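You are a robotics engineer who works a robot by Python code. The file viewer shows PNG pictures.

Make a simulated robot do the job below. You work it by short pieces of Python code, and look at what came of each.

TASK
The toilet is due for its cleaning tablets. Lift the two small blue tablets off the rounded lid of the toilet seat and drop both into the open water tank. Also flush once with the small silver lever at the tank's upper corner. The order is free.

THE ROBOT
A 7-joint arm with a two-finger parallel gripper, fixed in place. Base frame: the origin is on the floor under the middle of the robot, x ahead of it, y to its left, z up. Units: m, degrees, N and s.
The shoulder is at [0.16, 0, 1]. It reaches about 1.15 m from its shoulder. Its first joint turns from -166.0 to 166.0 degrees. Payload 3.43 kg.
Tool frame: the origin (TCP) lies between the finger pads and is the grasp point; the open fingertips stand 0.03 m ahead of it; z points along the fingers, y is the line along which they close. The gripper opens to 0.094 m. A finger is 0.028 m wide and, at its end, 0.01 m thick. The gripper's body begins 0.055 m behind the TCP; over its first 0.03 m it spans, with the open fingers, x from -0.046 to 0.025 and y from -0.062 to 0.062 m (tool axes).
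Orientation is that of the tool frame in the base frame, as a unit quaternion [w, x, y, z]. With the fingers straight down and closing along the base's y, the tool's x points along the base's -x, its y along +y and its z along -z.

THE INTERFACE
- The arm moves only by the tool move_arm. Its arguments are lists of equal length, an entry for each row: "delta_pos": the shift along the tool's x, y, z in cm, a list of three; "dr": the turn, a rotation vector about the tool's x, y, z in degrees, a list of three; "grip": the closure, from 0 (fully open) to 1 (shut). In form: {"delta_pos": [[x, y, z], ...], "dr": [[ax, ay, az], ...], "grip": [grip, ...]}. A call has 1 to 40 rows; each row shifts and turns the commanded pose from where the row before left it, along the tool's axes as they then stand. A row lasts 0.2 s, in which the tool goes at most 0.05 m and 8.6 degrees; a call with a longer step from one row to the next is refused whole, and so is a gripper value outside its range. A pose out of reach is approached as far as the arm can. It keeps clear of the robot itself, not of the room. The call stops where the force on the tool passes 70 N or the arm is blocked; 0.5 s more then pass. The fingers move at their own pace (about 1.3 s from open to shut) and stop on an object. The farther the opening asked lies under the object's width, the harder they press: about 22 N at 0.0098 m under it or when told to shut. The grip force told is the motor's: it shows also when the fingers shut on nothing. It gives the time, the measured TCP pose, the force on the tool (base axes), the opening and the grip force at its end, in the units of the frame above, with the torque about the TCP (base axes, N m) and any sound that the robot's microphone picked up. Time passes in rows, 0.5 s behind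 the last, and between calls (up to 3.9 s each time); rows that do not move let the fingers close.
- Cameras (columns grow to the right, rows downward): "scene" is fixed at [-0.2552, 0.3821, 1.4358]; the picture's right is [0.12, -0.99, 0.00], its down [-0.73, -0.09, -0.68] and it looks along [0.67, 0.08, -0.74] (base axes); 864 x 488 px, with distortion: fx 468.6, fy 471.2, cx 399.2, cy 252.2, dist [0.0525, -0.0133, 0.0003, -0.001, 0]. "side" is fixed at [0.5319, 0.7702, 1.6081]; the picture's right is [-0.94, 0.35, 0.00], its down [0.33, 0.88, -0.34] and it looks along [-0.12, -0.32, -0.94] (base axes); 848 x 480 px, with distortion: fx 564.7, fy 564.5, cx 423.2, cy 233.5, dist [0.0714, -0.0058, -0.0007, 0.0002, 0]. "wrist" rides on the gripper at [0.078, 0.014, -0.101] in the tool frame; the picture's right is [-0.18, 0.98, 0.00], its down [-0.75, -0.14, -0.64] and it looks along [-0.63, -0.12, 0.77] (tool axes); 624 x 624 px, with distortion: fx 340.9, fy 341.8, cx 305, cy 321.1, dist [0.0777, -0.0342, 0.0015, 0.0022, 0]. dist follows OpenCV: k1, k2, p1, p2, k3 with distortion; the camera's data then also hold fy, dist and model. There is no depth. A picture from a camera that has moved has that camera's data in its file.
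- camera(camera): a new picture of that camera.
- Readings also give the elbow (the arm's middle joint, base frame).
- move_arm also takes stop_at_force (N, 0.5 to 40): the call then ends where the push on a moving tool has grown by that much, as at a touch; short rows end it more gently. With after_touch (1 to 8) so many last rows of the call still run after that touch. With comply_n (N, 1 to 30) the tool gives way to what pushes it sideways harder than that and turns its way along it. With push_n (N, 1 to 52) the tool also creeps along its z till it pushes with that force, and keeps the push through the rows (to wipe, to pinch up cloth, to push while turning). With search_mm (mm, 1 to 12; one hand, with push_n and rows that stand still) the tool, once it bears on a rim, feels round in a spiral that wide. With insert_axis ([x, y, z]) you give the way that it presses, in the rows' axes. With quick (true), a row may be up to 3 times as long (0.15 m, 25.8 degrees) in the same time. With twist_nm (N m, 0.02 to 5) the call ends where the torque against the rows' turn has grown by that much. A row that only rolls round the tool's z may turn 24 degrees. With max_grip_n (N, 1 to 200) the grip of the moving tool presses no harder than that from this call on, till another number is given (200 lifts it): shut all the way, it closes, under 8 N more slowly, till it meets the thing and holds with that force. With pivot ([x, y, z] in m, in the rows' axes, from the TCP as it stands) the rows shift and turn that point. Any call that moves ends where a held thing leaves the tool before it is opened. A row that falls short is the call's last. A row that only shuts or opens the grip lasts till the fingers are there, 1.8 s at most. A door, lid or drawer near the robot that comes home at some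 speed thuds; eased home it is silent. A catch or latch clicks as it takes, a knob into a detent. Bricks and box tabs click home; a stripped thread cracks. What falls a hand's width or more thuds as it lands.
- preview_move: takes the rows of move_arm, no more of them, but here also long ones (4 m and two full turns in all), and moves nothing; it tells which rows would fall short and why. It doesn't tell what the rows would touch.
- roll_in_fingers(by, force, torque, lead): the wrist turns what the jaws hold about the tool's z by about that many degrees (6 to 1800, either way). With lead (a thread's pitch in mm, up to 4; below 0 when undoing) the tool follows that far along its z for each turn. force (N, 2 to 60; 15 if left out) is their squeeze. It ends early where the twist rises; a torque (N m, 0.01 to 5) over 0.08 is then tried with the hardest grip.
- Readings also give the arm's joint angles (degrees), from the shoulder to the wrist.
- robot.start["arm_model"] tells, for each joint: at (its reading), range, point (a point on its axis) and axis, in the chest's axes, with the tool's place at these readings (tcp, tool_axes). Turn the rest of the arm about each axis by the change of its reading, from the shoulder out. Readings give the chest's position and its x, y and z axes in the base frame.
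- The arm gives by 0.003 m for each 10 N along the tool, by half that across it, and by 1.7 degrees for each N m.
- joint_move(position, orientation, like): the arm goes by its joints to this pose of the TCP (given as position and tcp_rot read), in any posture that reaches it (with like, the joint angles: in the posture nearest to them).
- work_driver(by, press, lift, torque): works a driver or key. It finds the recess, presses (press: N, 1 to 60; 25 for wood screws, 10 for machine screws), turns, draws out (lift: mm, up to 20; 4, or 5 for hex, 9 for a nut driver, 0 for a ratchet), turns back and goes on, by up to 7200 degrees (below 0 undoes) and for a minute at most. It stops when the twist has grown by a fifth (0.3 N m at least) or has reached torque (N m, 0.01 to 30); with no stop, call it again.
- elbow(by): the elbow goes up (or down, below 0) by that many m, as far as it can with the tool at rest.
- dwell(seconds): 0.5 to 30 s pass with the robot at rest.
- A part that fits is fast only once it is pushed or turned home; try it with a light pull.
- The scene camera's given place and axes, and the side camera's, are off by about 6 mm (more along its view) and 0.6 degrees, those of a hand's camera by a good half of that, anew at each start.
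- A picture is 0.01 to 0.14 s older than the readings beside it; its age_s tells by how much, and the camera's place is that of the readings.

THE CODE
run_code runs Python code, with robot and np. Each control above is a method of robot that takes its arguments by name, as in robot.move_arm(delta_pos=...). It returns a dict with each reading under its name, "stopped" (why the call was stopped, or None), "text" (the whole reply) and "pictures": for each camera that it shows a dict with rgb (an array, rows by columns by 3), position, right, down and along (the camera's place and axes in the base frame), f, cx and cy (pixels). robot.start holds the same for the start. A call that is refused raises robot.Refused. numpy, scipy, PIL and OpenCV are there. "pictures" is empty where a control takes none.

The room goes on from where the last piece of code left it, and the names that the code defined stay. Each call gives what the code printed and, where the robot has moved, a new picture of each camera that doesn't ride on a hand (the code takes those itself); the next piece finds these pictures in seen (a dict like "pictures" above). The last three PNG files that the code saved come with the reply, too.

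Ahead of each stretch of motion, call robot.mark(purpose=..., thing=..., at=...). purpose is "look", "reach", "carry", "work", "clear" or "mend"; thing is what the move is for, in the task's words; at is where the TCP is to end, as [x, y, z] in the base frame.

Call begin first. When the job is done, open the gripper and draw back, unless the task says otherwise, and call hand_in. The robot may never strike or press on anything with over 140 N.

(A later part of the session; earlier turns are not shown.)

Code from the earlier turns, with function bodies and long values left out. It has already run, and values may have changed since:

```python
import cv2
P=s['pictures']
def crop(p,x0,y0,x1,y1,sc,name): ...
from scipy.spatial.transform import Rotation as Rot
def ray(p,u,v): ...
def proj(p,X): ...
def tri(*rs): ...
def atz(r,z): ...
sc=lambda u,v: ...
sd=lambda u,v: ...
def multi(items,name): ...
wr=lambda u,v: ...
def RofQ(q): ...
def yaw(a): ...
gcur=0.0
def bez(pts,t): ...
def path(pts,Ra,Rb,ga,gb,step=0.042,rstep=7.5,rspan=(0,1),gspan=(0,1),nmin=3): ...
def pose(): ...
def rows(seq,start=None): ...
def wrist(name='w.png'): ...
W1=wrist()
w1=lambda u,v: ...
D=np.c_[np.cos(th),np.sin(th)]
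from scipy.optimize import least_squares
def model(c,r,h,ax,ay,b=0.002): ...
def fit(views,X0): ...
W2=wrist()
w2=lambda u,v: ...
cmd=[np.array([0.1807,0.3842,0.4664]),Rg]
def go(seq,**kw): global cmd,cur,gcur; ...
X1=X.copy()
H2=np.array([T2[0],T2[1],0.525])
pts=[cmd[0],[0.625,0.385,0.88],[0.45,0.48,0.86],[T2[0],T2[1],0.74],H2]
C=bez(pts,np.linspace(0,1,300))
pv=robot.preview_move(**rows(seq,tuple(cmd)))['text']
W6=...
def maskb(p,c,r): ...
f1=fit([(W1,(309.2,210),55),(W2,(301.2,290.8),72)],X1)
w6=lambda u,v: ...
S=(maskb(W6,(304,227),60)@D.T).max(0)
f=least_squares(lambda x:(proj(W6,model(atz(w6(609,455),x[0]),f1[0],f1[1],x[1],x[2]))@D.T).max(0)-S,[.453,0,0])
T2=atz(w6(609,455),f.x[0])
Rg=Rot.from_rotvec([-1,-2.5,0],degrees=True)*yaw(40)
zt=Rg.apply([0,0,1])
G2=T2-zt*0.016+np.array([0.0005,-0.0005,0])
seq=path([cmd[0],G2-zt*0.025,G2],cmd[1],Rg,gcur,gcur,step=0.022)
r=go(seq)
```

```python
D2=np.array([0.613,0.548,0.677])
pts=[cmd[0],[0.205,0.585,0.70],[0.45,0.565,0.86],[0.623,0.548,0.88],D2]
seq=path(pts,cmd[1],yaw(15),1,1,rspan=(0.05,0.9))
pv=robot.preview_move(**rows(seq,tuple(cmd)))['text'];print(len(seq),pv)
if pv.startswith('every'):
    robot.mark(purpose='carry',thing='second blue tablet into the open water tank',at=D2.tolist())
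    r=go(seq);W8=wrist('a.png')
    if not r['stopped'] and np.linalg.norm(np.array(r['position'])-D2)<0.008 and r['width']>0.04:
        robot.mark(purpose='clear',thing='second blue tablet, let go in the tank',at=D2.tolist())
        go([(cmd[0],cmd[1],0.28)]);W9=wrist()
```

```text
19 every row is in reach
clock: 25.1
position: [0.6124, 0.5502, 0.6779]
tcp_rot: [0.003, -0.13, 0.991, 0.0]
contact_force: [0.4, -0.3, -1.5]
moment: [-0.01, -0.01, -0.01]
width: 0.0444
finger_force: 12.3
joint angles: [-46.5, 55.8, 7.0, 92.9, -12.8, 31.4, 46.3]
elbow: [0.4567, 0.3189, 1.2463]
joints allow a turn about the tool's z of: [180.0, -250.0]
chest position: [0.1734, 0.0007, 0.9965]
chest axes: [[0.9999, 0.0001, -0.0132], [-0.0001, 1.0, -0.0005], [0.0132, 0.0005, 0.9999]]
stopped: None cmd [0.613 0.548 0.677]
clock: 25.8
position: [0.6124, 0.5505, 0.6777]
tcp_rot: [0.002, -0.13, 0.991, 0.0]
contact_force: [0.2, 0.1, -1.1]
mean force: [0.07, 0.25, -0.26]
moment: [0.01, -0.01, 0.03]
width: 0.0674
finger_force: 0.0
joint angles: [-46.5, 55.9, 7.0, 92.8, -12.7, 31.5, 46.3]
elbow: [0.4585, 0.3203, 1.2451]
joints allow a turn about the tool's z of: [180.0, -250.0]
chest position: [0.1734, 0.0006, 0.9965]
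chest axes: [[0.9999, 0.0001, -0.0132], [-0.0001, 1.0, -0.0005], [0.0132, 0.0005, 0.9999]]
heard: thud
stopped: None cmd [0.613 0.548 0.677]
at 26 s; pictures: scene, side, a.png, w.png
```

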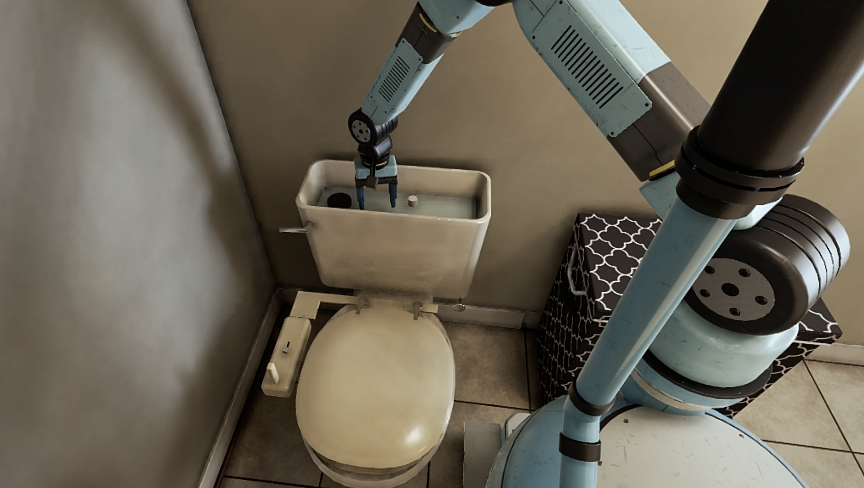

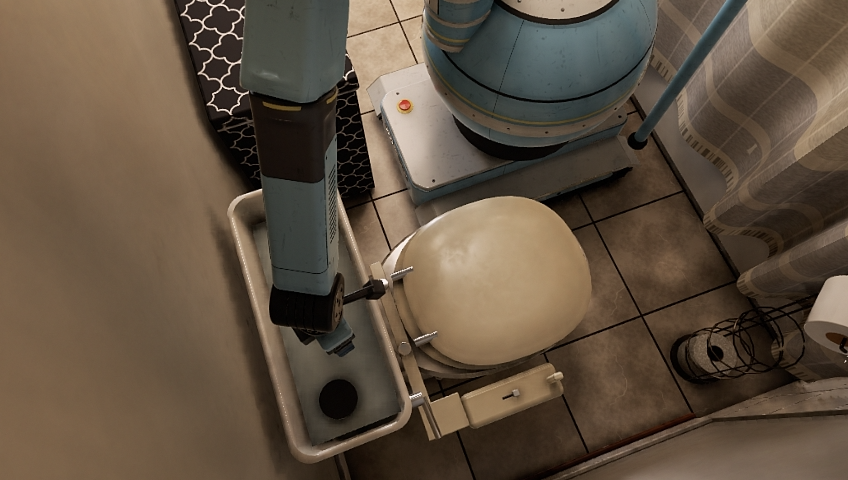

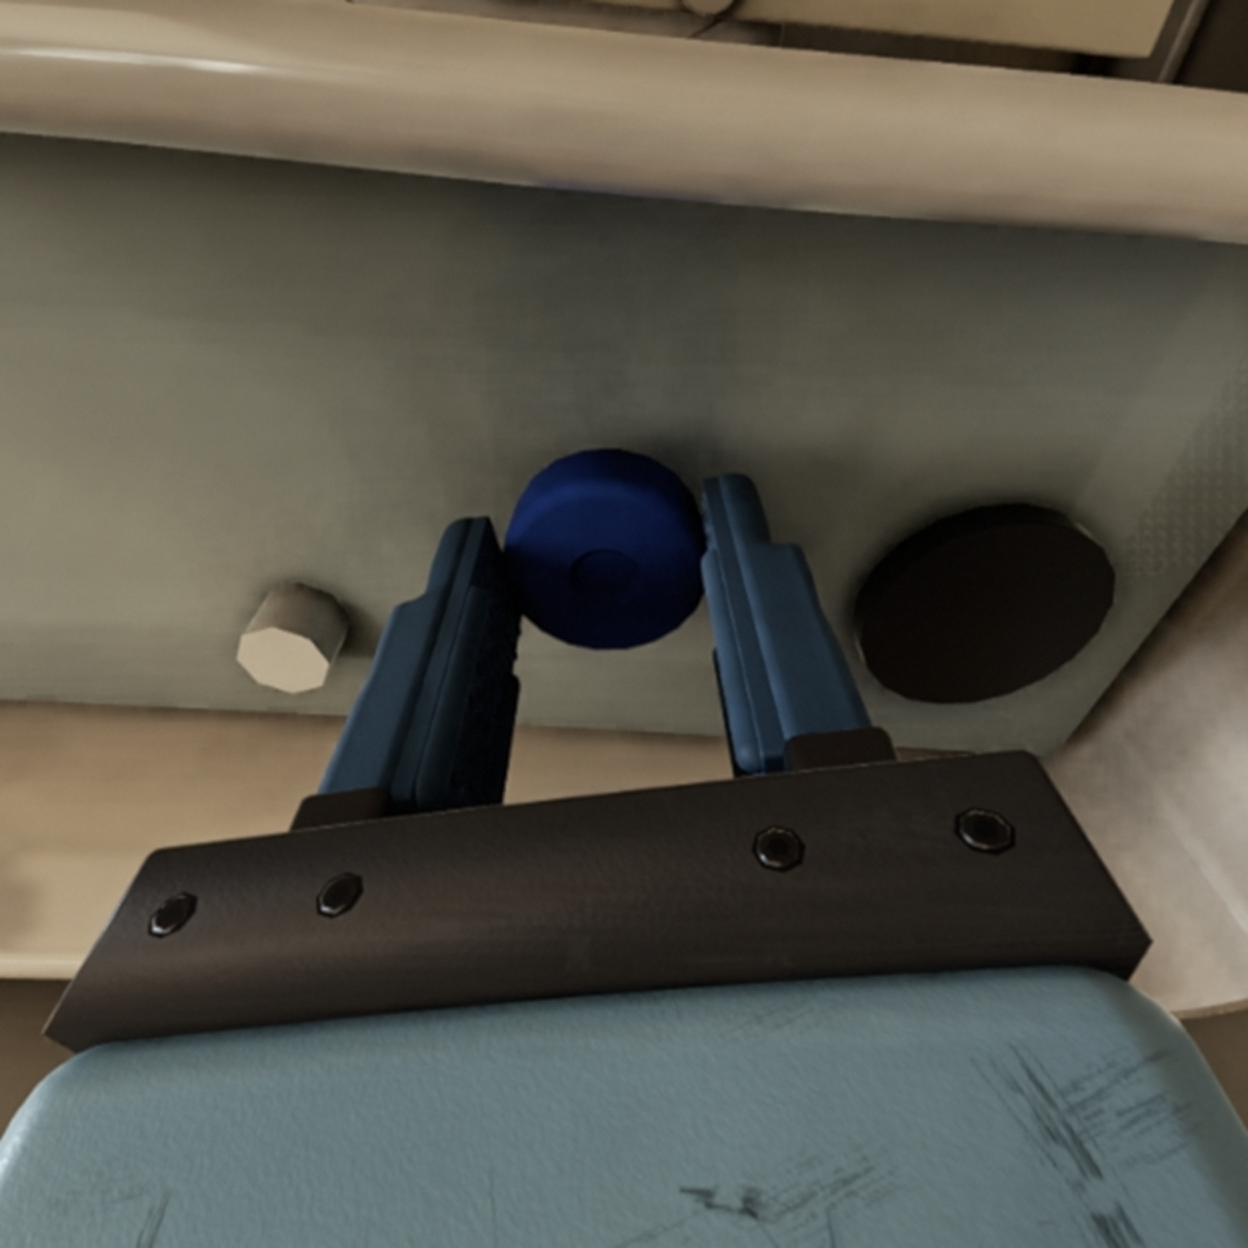

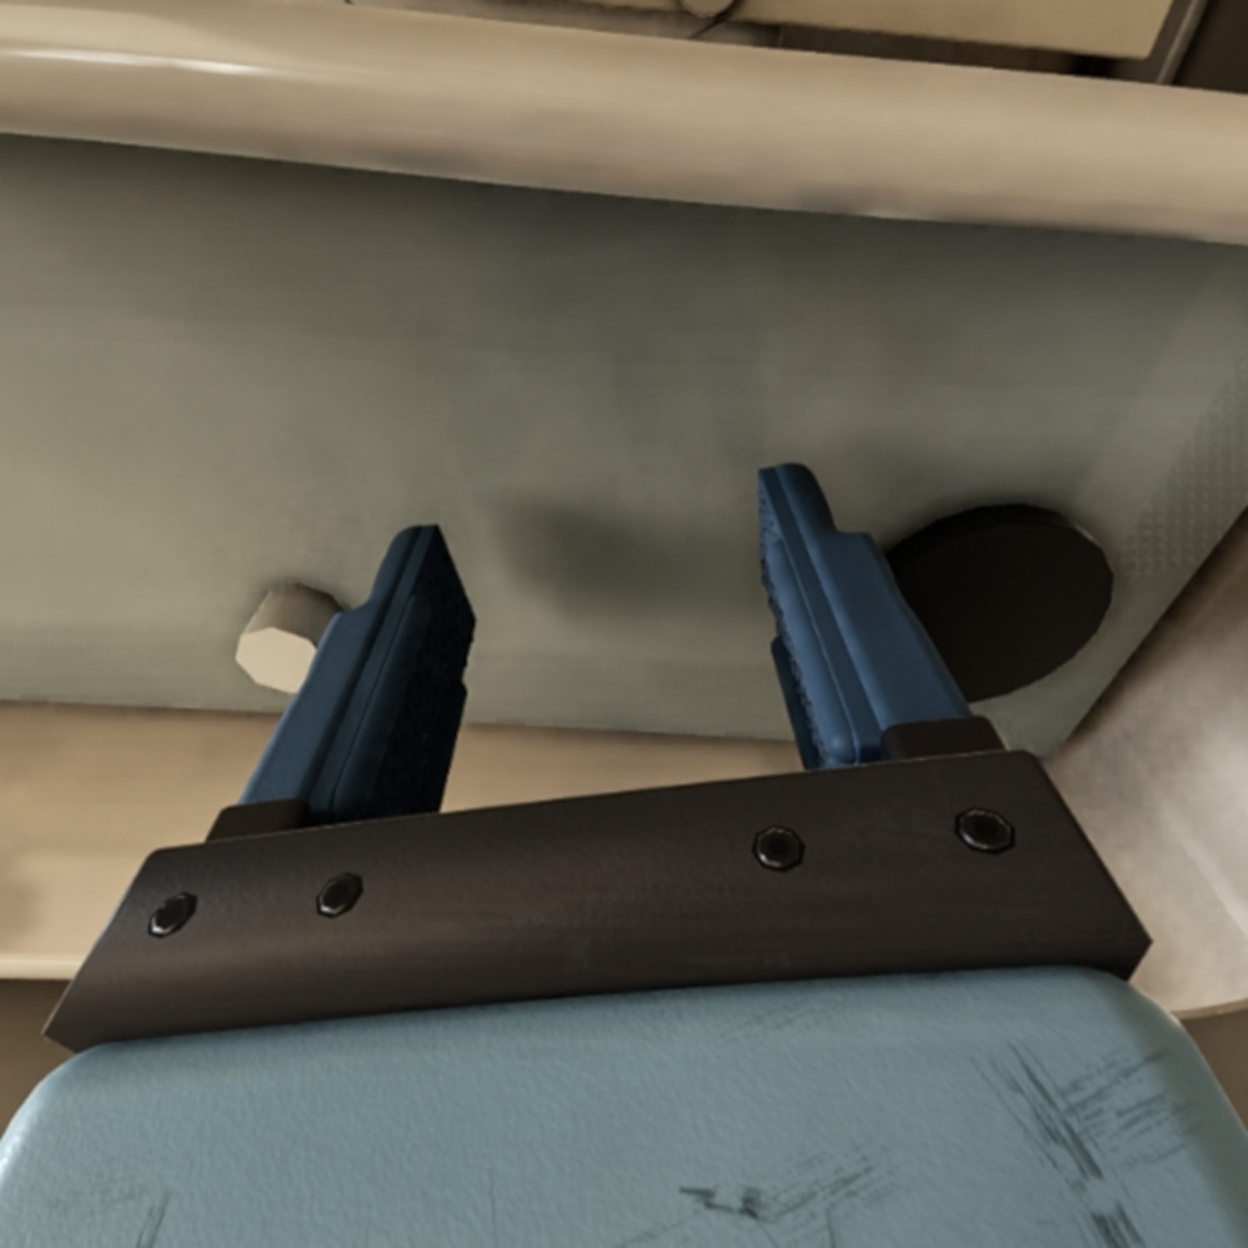

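```python
w8=lambda u,v:ray(W8,(u+.5)/2-.5,(v+.5)/2-.5)
tube,e=tri(wr(571,120),w8(284,659));print('tube',tube,e)
print('tube side+wrist',tri(sd(253,409),w8(284,659)))
fl,e=tri(sd(385,718),w8(988,618));print('float',fl,e)
known=[(X1,(698,1094),(906,152)),(T2,(343,1006),(987,413)),(tube,(651,232),(253,409))]
for X_,a,b in known:
    print('scene',proj(P['scene'],X_)[0]-[250+(a[0]+.5)/4-.5,140+(a[1]+.5)/4-.5],'side',proj(P['side'],X_)[0]-[210+(b[0]+.5)/3-.5,160+(b[1]+.5)/3-.5])
osc=np.mean([proj(P['scene'],X_)[0]-[250+(a[0]+.5)/4-.5,140+(a[1]+.5)/4-.5] for X_,a,b in known],0)
osd=np.mean([proj(P['side'],X_)[0]-[210+(b[0]+.5)/3-.5,160+(b[1]+.5)/3-.5] for X_,a,b in known],0)
sc2=lambda u,v:ray(P['scene'],270+(u+.5)/16-.5+osc[0],205+(v+.5)/16-.5+osc[1])
sd2=lambda u,v:ray(P['side'],390+(u+.5)/14-.5+osd[0],375+(v+.5)/14-.5+osd[1])
print('tip',tri(sc2(145,405),sd2(680,885)));print('root',tri(sc2(615,410),sd2(468,315)))
print('rim',[atz(sd2(*q),0.697) for q in[(180,0),(280,300),(310,450),(260,620),(150,740),(0,812)]])
```

```text
tube [0.6609 0.4647 0.6376] [0.0009, 0.0009]
tube side+wrist (array([0.6604, 0.4667, 0.6394]), [0.0008, 0.0008])
float [0.6419 0.6574 0.6253] [0.0007, 0.0007]
scene [-1.6124  1.1736] side [-0.1551 -2.1328]
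scene [-1.9043  1.6851] side [ 0.6505 -2.2699]
scene [-1.9372  1.5802] side [-0.3884 -1.1879]
tip (array([0.5056, 0.7702, 0.6381]), [0.0009, 0.0009])
root (array([0.5081, 0.7011, 0.6421]), [0.0019, 0.0019])
rim [array([0.5272, 0.6638, 0.697 ]), array([0.5276, 0.6979, 0.697 ]), array([0.5299, 0.7139, 0.697 ]), array([0.5409, 0.7285, 0.697 ]), array([0.5562, 0.7358, 0.697 ]), array([0.5738, 0.737 , 0.697 ])]
at 26 s; pictures: none, as the robot has not moved
```

```python
RL=Rot.from_euler('y',-22,degrees=True)*yaw(0);zl=RL.apply([0,0,1])
HL=np.array([0.504,0.762,0.668])-0.03*zl
pts=[cmd[0],[0.618,0.55,0.83],[0.55,0.68,0.83],[0.475,0.765,0.80],HL]
seq=path(pts,cmd[1],RL,gcur,0.97,rspan=(0.15,0.9),gspan=(0.1,0.8),step=0.038)
# clearance of the hand to the tank's walls
def box(x,y,z): return np.array(np.meshgrid(np.linspace(*x,6),np.linspace(*y,8),np.linspace(*z,6))).reshape(3,-1).T
rimxy=[]
for cx,cy,a0 in[(0.700,0.712,0),(0.552,0.712,90),(0.552,0.30,180),(0.700,0.30,270)]:
    for a in np.radians(np.linspace(a0,a0+90,8)): rimxy.append([cx+.025*np.cos(a),cy+.025*np.sin(a)])
rimxy=np.array(rimxy+[rimxy[0]]);rr=np.vstack([np.linspace(a,b,max(2,int(np.linalg.norm(b-a)/.004))) for a,b in zip(rimxy[:-1],rimxy[1:])])
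from scipy.spatial import cKDTree
tank=cKDTree(np.vstack([np.c_[rr,np.full(len(rr),z)] for z in np.arange(.55,.701,.005)]))
def clr(X,R,g):
    w=0.047*(1-g)
    pts=np.vstack([box((-.014,.014),(-w-.01,w+.01),(0.01,.03)),box((-.014,.014),(-w-.018,w+.018),(-.055,.01)),box((-.046,.025),(-.062,.062),(-.085,-.055)),box((-.08,.10),(-.062,.062),(-.16,-.085))])
    return round(float(tank.query(R.apply(pts)+X)[0].min()),3)
c=[clr(X_,R_,min(g_,0.28) if i<len(seq)-5 else g_) for i,(X_,R_,g_) in enumerate(seq)];print(c)
pv=robot.preview_move(**rows(seq,tuple(cmd)))['text'];print(len(seq),pv)
if pv.startswith('every') and min(c)>0.018:
    robot.mark(purpose='reach',thing='small silver flush lever',at=HL.tolist())
    go(seq);W10=wrist();print(2*proj(W10,np.array([[0.5056,0.7702,0.6381],[0.5081,0.7011,0.6421]])))
```

```text
[0.059, 0.059, 0.058, 0.064, 0.071, 0.074, 0.072, 0.066, 0.054, 0.039, 0.028, 0.028, 0.027]
13 every row is in reach
clock: 29.4
position: [0.4915, 0.7626, 0.6975]
tcp_rot: [0.193, -0.003, 0.981, -0.002]
contact_force: [-0.3, -0.1, -0.5]
moment: [0.0, 0.03, -0.02]
width: 0.0024
finger_force: 0.1
joint angles: [-79.2, 64.3, -12.3, 72.8, -18.0, 38.6, 87.7]
elbow: [0.2584, 0.4566, 1.1797]
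joints allow a turn about the tool's z of: [130.0, -280.0]
chest position: [0.1723, 0.0003, 0.9971]
chest axes: [[0.9999, -0.0001, -0.0122], [0.0001, 1.0, -0.0006], [0.0122, 0.0006, 0.9999]]
stopped: None cmd [0.4928 0.762  0.6958]
[[632.532  442.2676]
 [368.9848 505.7781]]
at 29 s; pictures: scene, side, w.png
```

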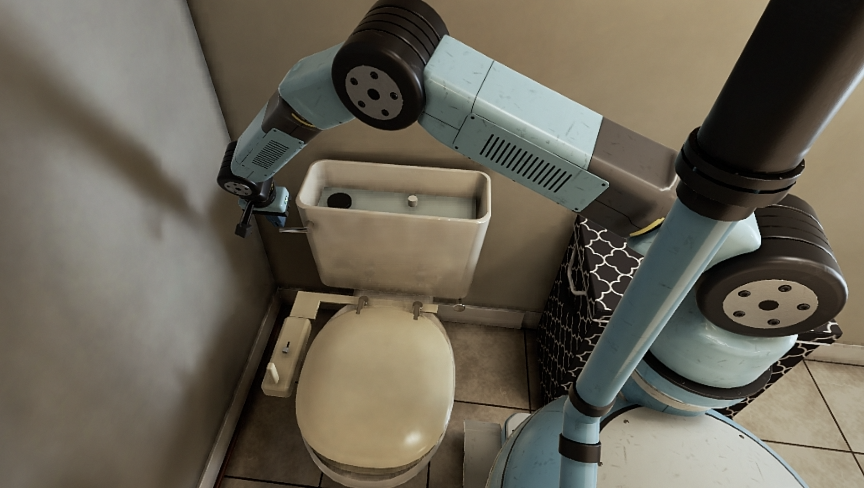

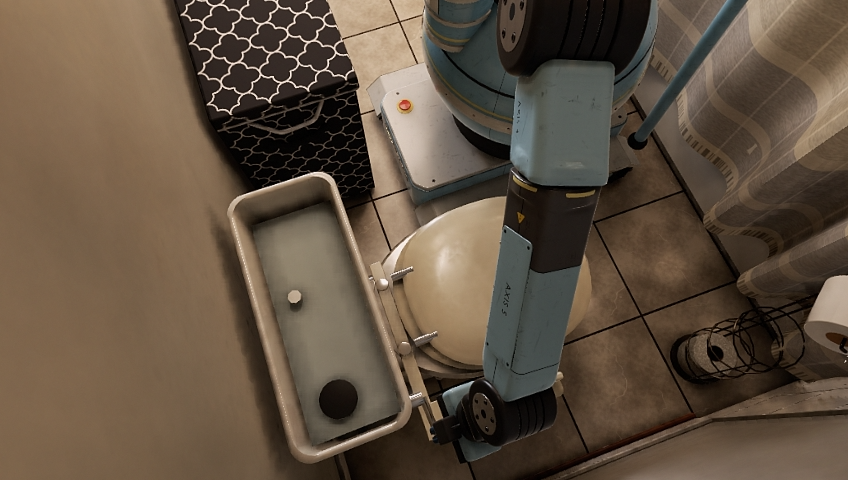

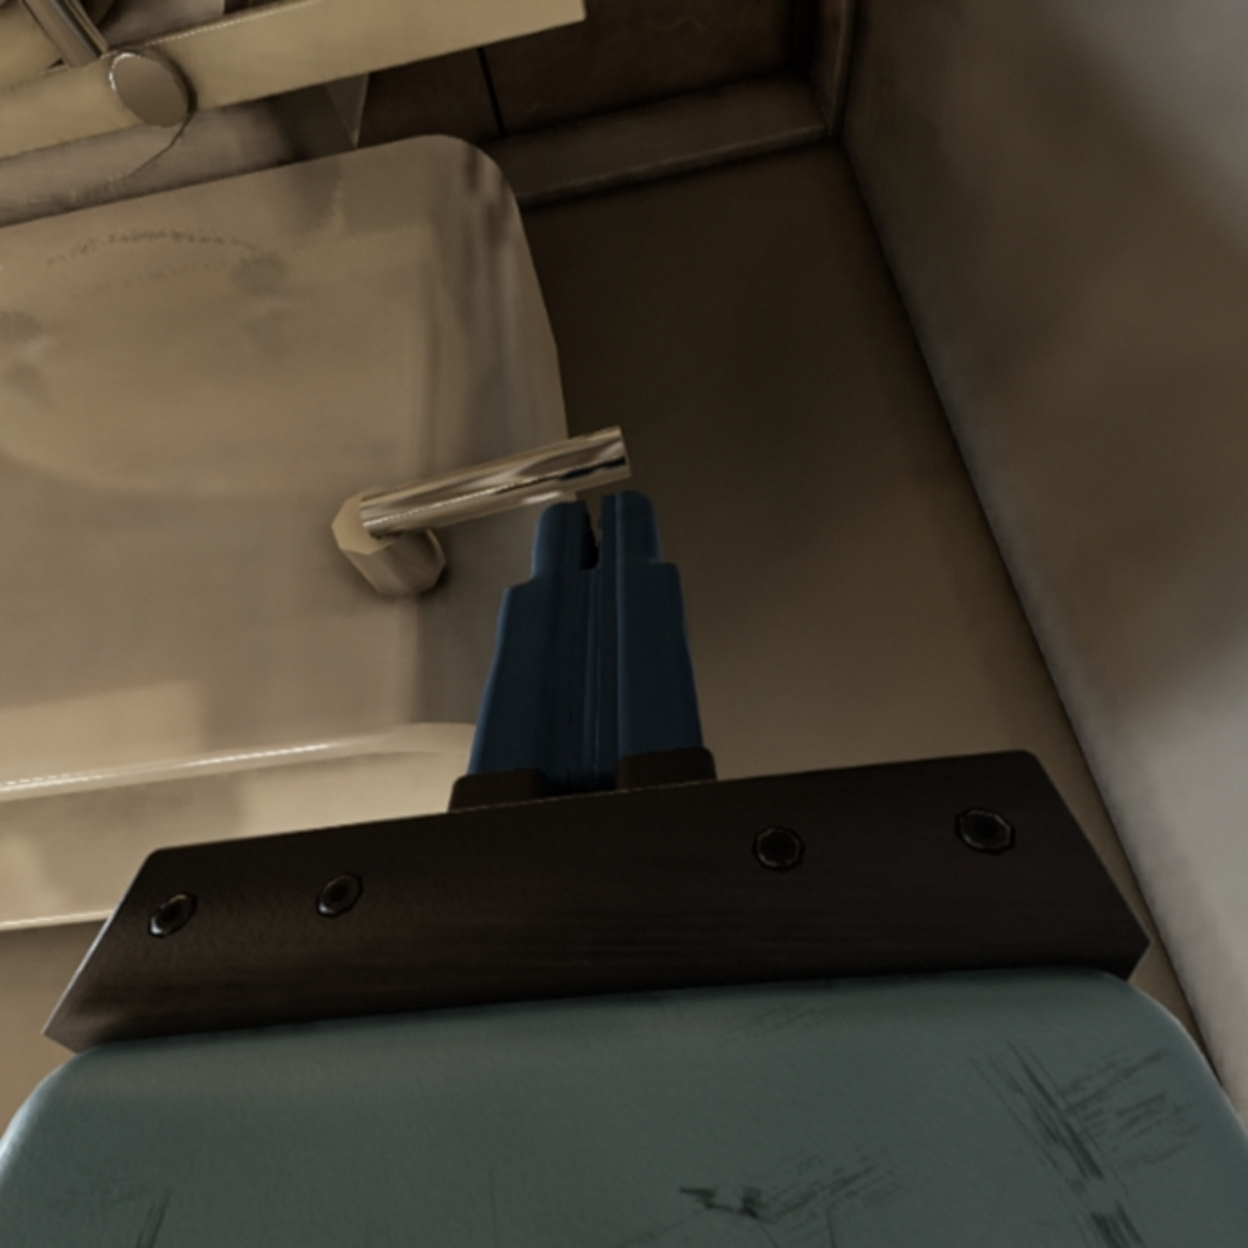

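```python
w10=lambda u,v:ray(W10,(u+.5)/2-.5,(v+.5)/2-.5)
tip,e=tri(sd2(680,885),w10(625,452));print(tip,e,tri(sc2(145,405),sd2(680,885),w10(625,452)))
hub,e=tri(sd2(468,315),w10(366,520));print(hub,e)
p,R=pose();print('fingertip',p+R.apply([0,0,.03]))
hy,hz=hub[1],(hub[2]+tip[2])/2;lx=(hub[0]+tip[0])/2
def ft(thd,r=0.048):
    t=np.radians(thd)
    return np.array([lx,hy+r*np.cos(t)+0.006*np.sin(t)+0.010,hz-r*np.sin(t)+0.006*np.cos(t)])
for t in(0,15,30,45,55): print(t,ft(t),clr(ft(t)-.03*zl,RL,0.97))
```

```text
[0.506  0.7687 0.6403] [0.0007, 0.0007] (array([0.5053, 0.7693, 0.6398]), [0.0018, 0.0007, 0.0015])
[0.507  0.7024 0.6478] [0.0009, 0.0009]
fingertip [0.5029 0.7625 0.6697]
0 [0.5065 0.7604 0.65  ] 0.024
15 [0.5065 0.7603 0.6374] 0.024
30 [0.5065 0.7569 0.6252] 0.022
45 [0.5065 0.7506 0.6143] 0.014
55 [0.5065 0.7448 0.6081] 0.011
at 29 s; pictures: none, as the robot has not moved
```

```python
hz=0.647;lx=0.5055
tc=lambda t: ft(t,0.050)-.03*zl
seq=[(cmd[0]+(tc(6)-cmd[0])*k/4,RL,gcur) for k in range(1,5)]+[(tc(t),RL,gcur) for t in range(11,53,5)]
print([clr(a,b,c) for a,b,c in seq])
robot.mark(purpose='work',thing='press the small silver flush lever',at=tc(40).tolist())
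r=go(seq,stop_at_force=12);W11=wrist()
p,R=pose();print('fingertip',p+R.apply([0,0,.03]))
for t in range(6,60,5):
    print(t,2*proj(W11,hub+0.0667*np.array([-0.015,np.cos(np.radians(t)),-np.sin(np.radians(t))]))[0])
```

```text
[0.027, 0.027, 0.027, 0.027, 0.027, 0.026, 0.026, 0.025, 0.024, 0.021, 0.018, 0.016, 0.013]
clock: 32.4
position: [0.4911, 0.7535, 0.6444]
tcp_rot: [0.194, -0.005, 0.981, 0.003]
contact_force: [1.7, 8.9, 7.1]
moment: [0.21, -0.14, 0.16]
width: 0.0001
finger_force: 0.1
joint angles: [-79.6, 68.0, -13.3, 73.4, -18.0, 33.8, 89.2]
elbow: [0.2573, 0.4663, 1.148]
joints allow a turn about the tool's z of: [130.0, -290.0]
chest position: [0.1719, 0.0006, 0.9974]
chest axes: [[0.9999, 0.0, -0.0116], [0.0, 1.0, -0.0006], [0.0116, 0.0006, 0.9999]]
heard: thud
stopped: None cmd [0.4943 0.7485 0.6397]
fingertip [0.5025 0.7537 0.6167]
6 [694.0254 628.919 ]
11 [686.3404 605.731 ]
16 [676.7149 584.1385]
21 [665.3233 564.2042]
26 [652.336  545.9713]
31 [637.9169 529.4654]
36 [622.2225 514.6983]
41 [605.4008 501.6699]
46 [587.5908 490.371 ]
51 [568.9227 480.7855]
56 [549.5174 472.8916]
at 32 s; pictures: scene, side, w.png
```

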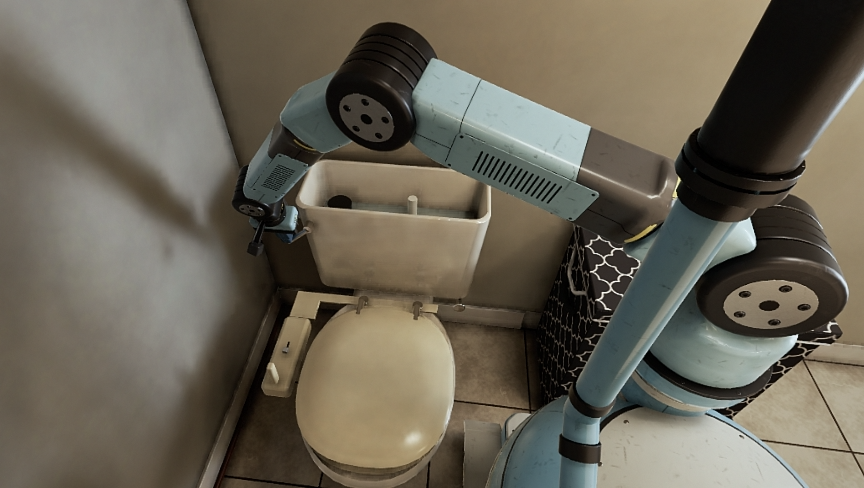

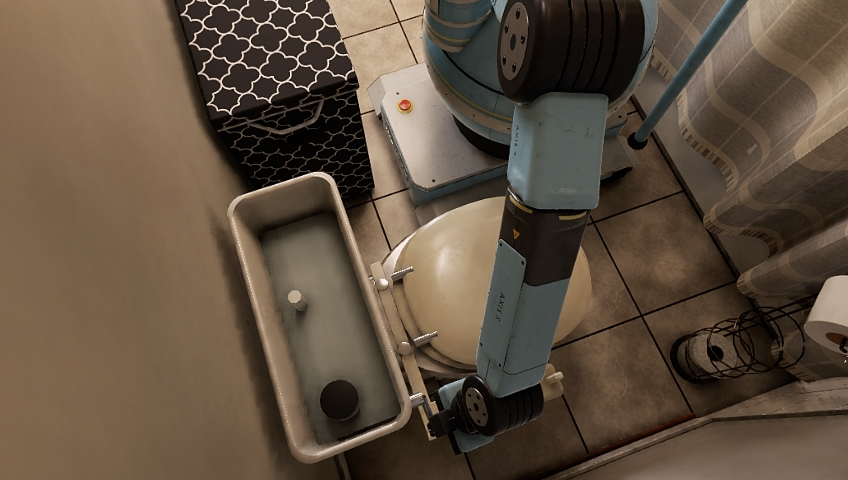

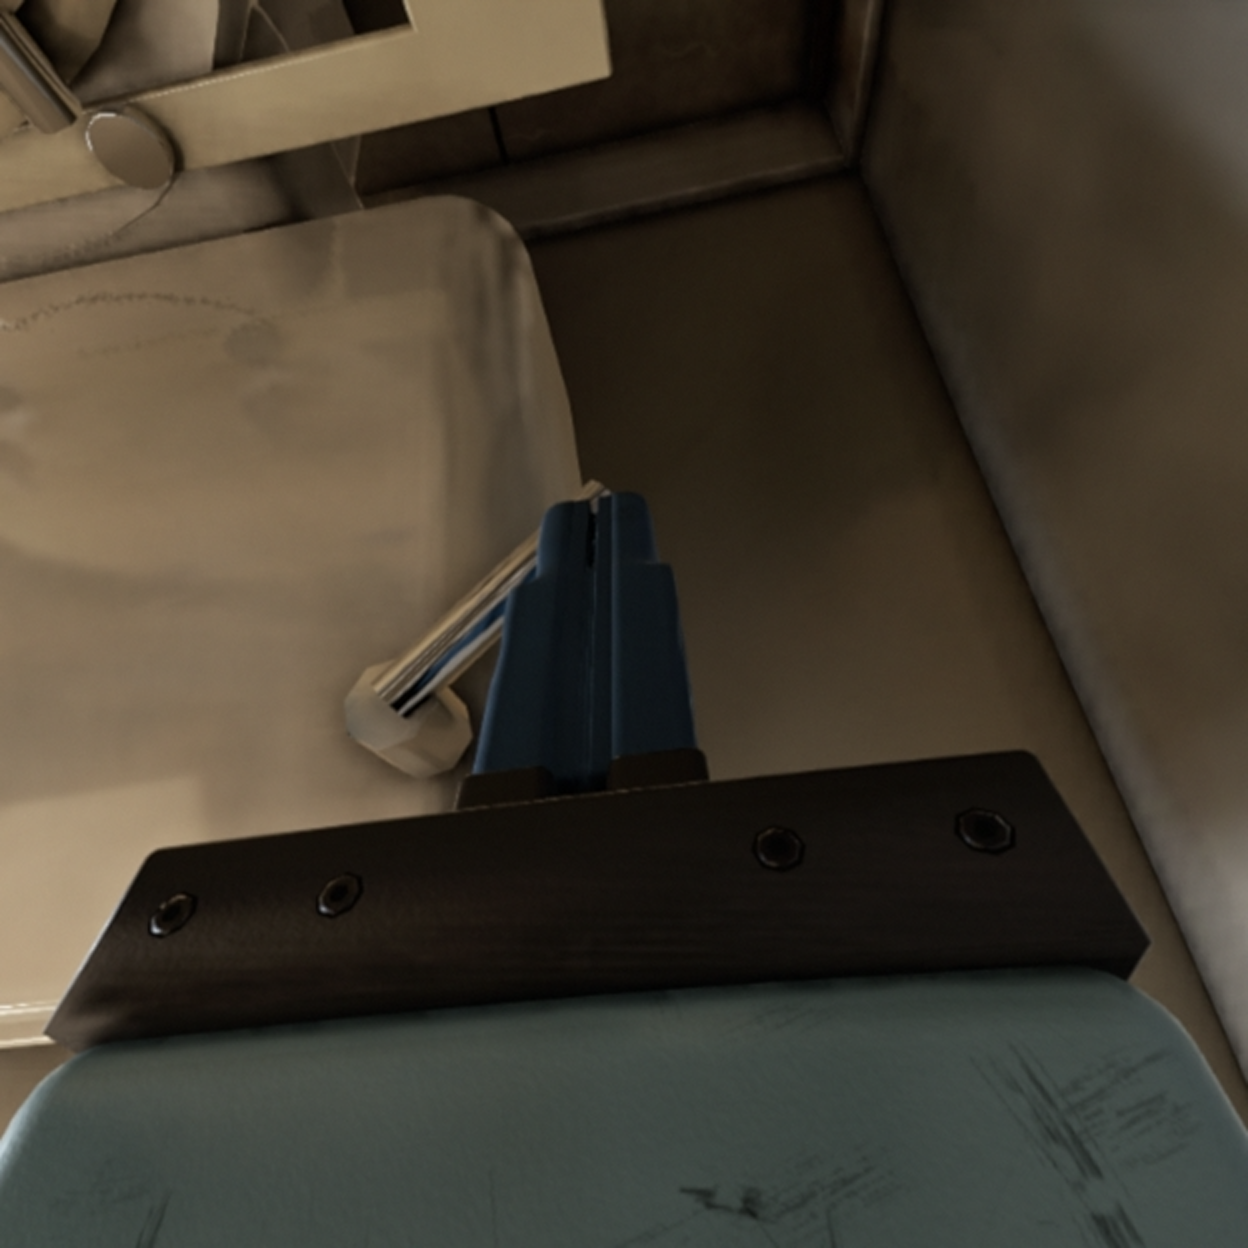

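```python
E=np.array([0.41,0.70,0.87])
seq=[(tc(t),RL,gcur) for t in (42,30,17,4)]
s2=path([tc(4),tc(4)+[-0.005,0,0.10],E],RL,RL,gcur,0.0,gspan=(0.25,0.7),step=0.035)
seq+=s2[1:]
print([clr(a,b,c) for a,b,c in seq],robot.preview_move(**rows(seq,tuple(cmd)))['text'])
robot.mark(purpose='clear',thing='small silver flush lever',at=E.tolist())
go(seq);W12=wrist()
a=robot.camera(camera='scene')['pictures']['scene'];b=robot.camera(camera='side')['pictures']['side']
multi([(P['scene'],250,140,510,488,2.5),(a,250,140,510,488,2.5)],'a.png')
```

```text
[0.018, 0.024, 0.026, 0.027, 0.028, 0.032, 0.055, 0.087, 0.119, 0.15, 0.168, 0.174] every row is in reach
clock: 37.0
position: [0.4071, 0.7018, 0.87]
tcp_rot: [0.193, -0.001, 0.981, -0.001]
contact_force: [0.5, 0.9, 0.2]
moment: [0.06, 0.0, 0.0]
width: 0.0935
finger_force: 0.0
joint angles: [-85.9, 43.3, -13.1, 90.8, -19.6, 43.0, 90.4]
elbow: [0.1951, 0.3695, 1.3362]
joints allow a turn about the tool's z of: [140.0, -290.0]
chest position: [0.1687, 0.0014, 0.9976]
chest axes: [[1.0, 0.0, -0.0094], [0.0, 1.0, -0.0005], [0.0094, 0.0005, 1.0]]
stopped: None cmd [0.41 0.7  0.87]
at 37 s; pictures: scene, side, w.png, a.png
```

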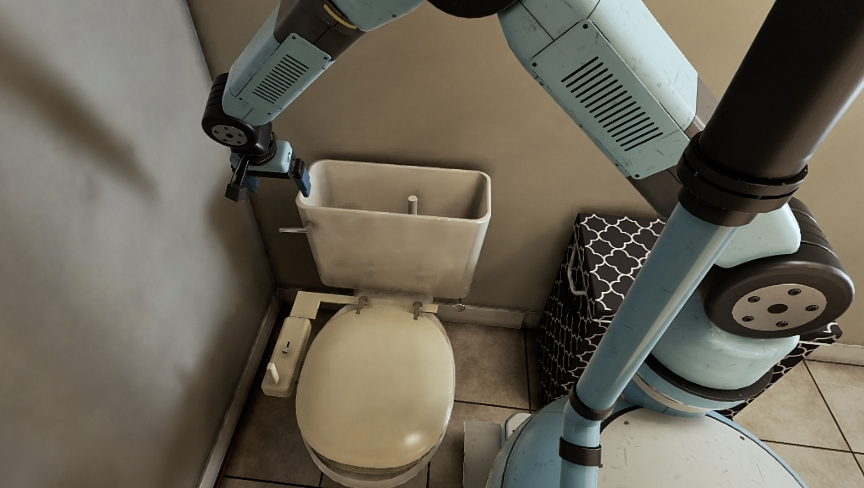

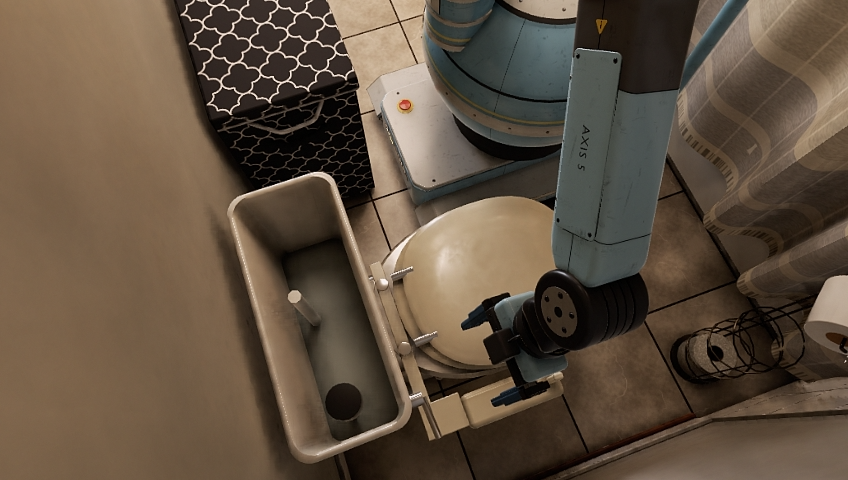

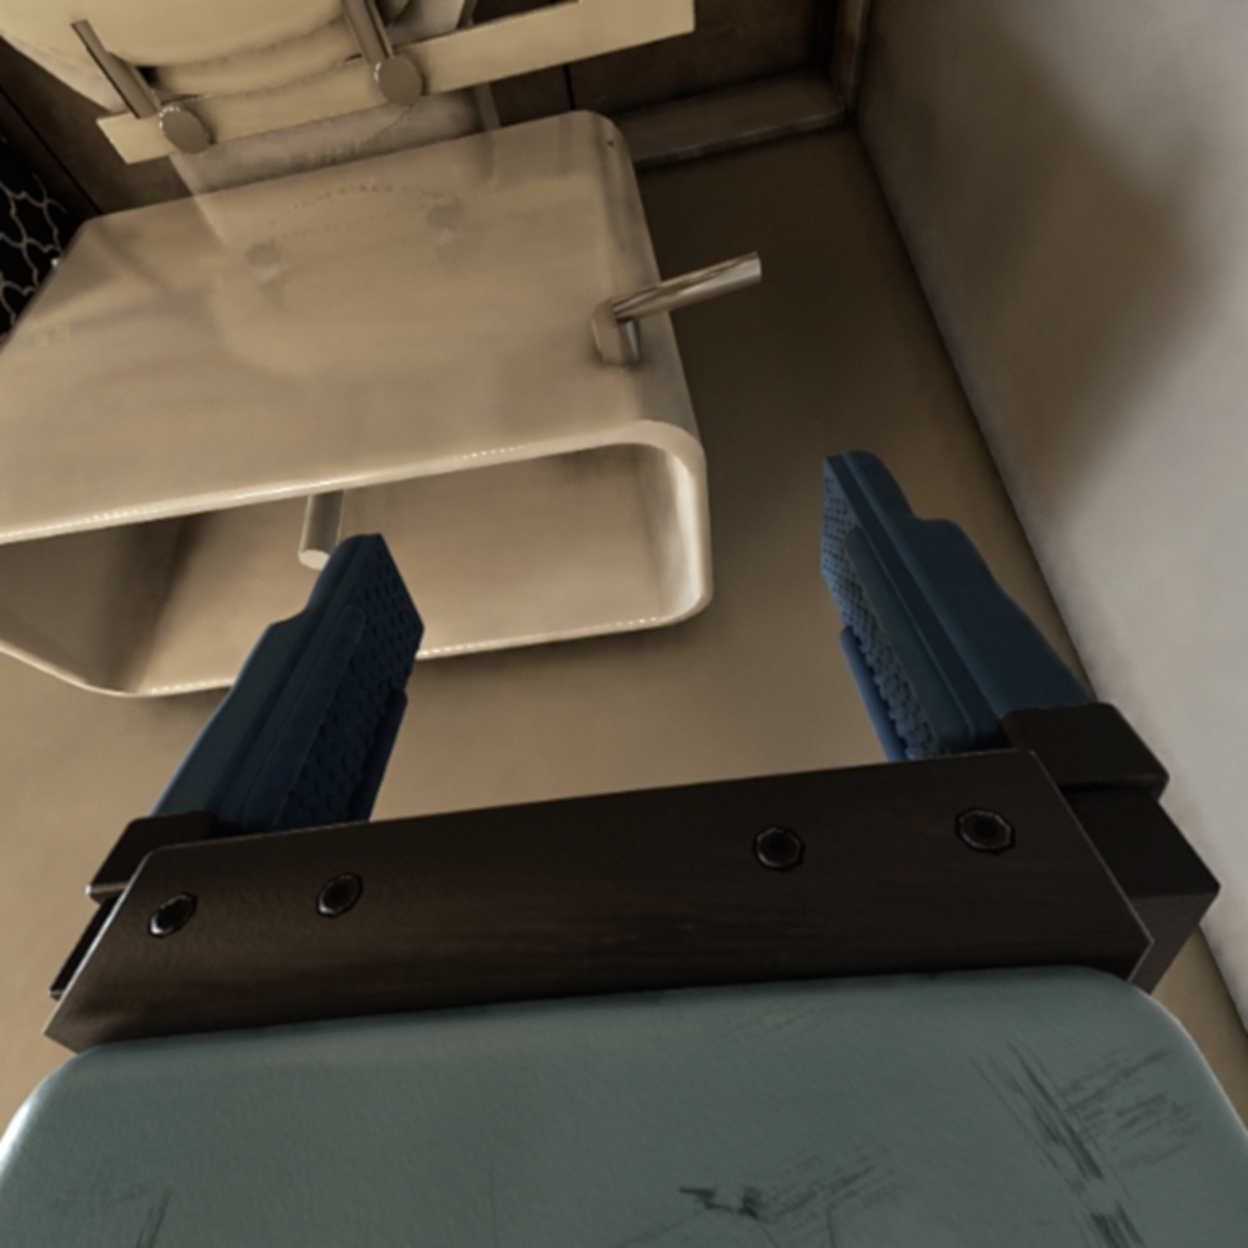

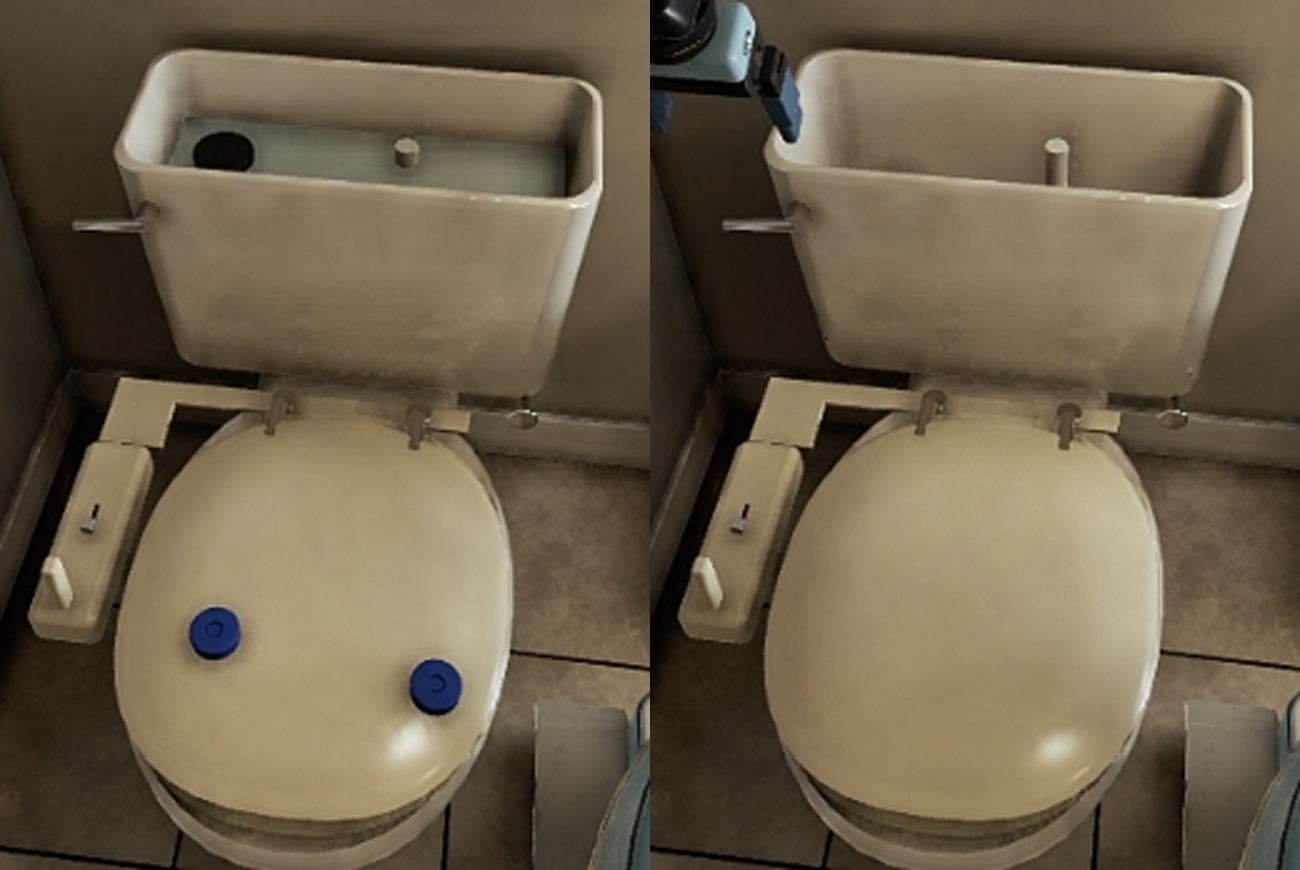

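```python
print(robot.dwell(seconds=6)['text'])
```

```text
clock: 43.0
position: [0.4074, 0.7023, 0.8697]
tcp_rot: [0.193, -0.001, 0.981, -0.002]
contact_force: [0.6, -0.4, -0.2]
mean force: [0.1, 0.01, -0.08]
moment: [-0.02, 0.0, 0.02]
width: 0.0935
finger_force: 0.0
joint angles: [-85.9, 43.4, -13.1, 90.7, -19.5, 43.1, 90.4]
elbow: [0.1965, 0.3703, 1.3318]
chest position: [0.1707, 0.0007, 0.9978]
chest axes: [[0.9999, 0.0, -0.0102], [0.0, 1.0, -0.0007], [0.0102, 0.0007, 0.9999]]
at 43 s; pictures: scene, side
```

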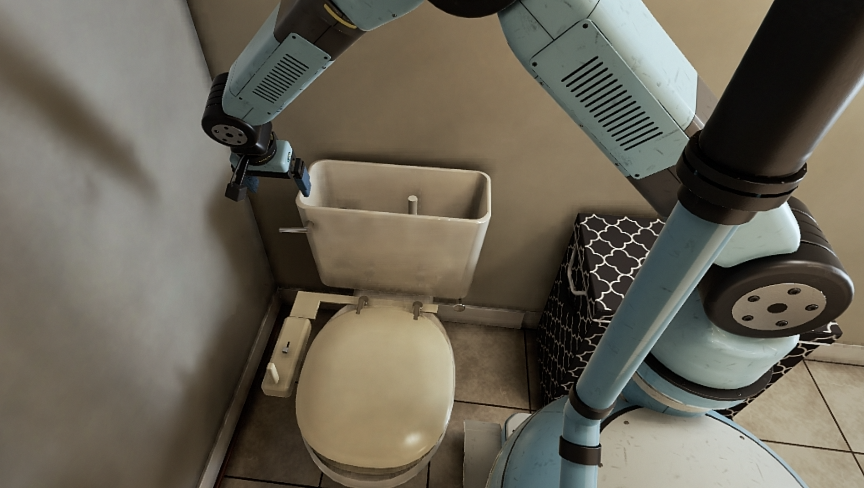

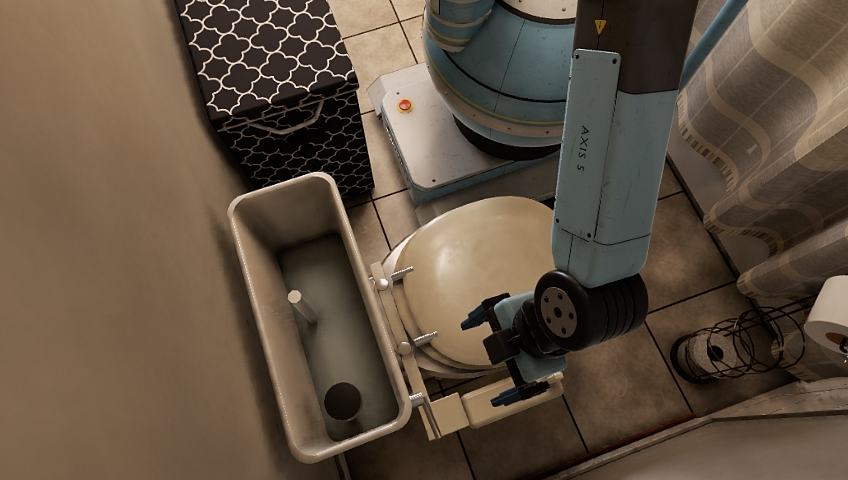

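Request:
hand_in()

```text
Handed in.
```

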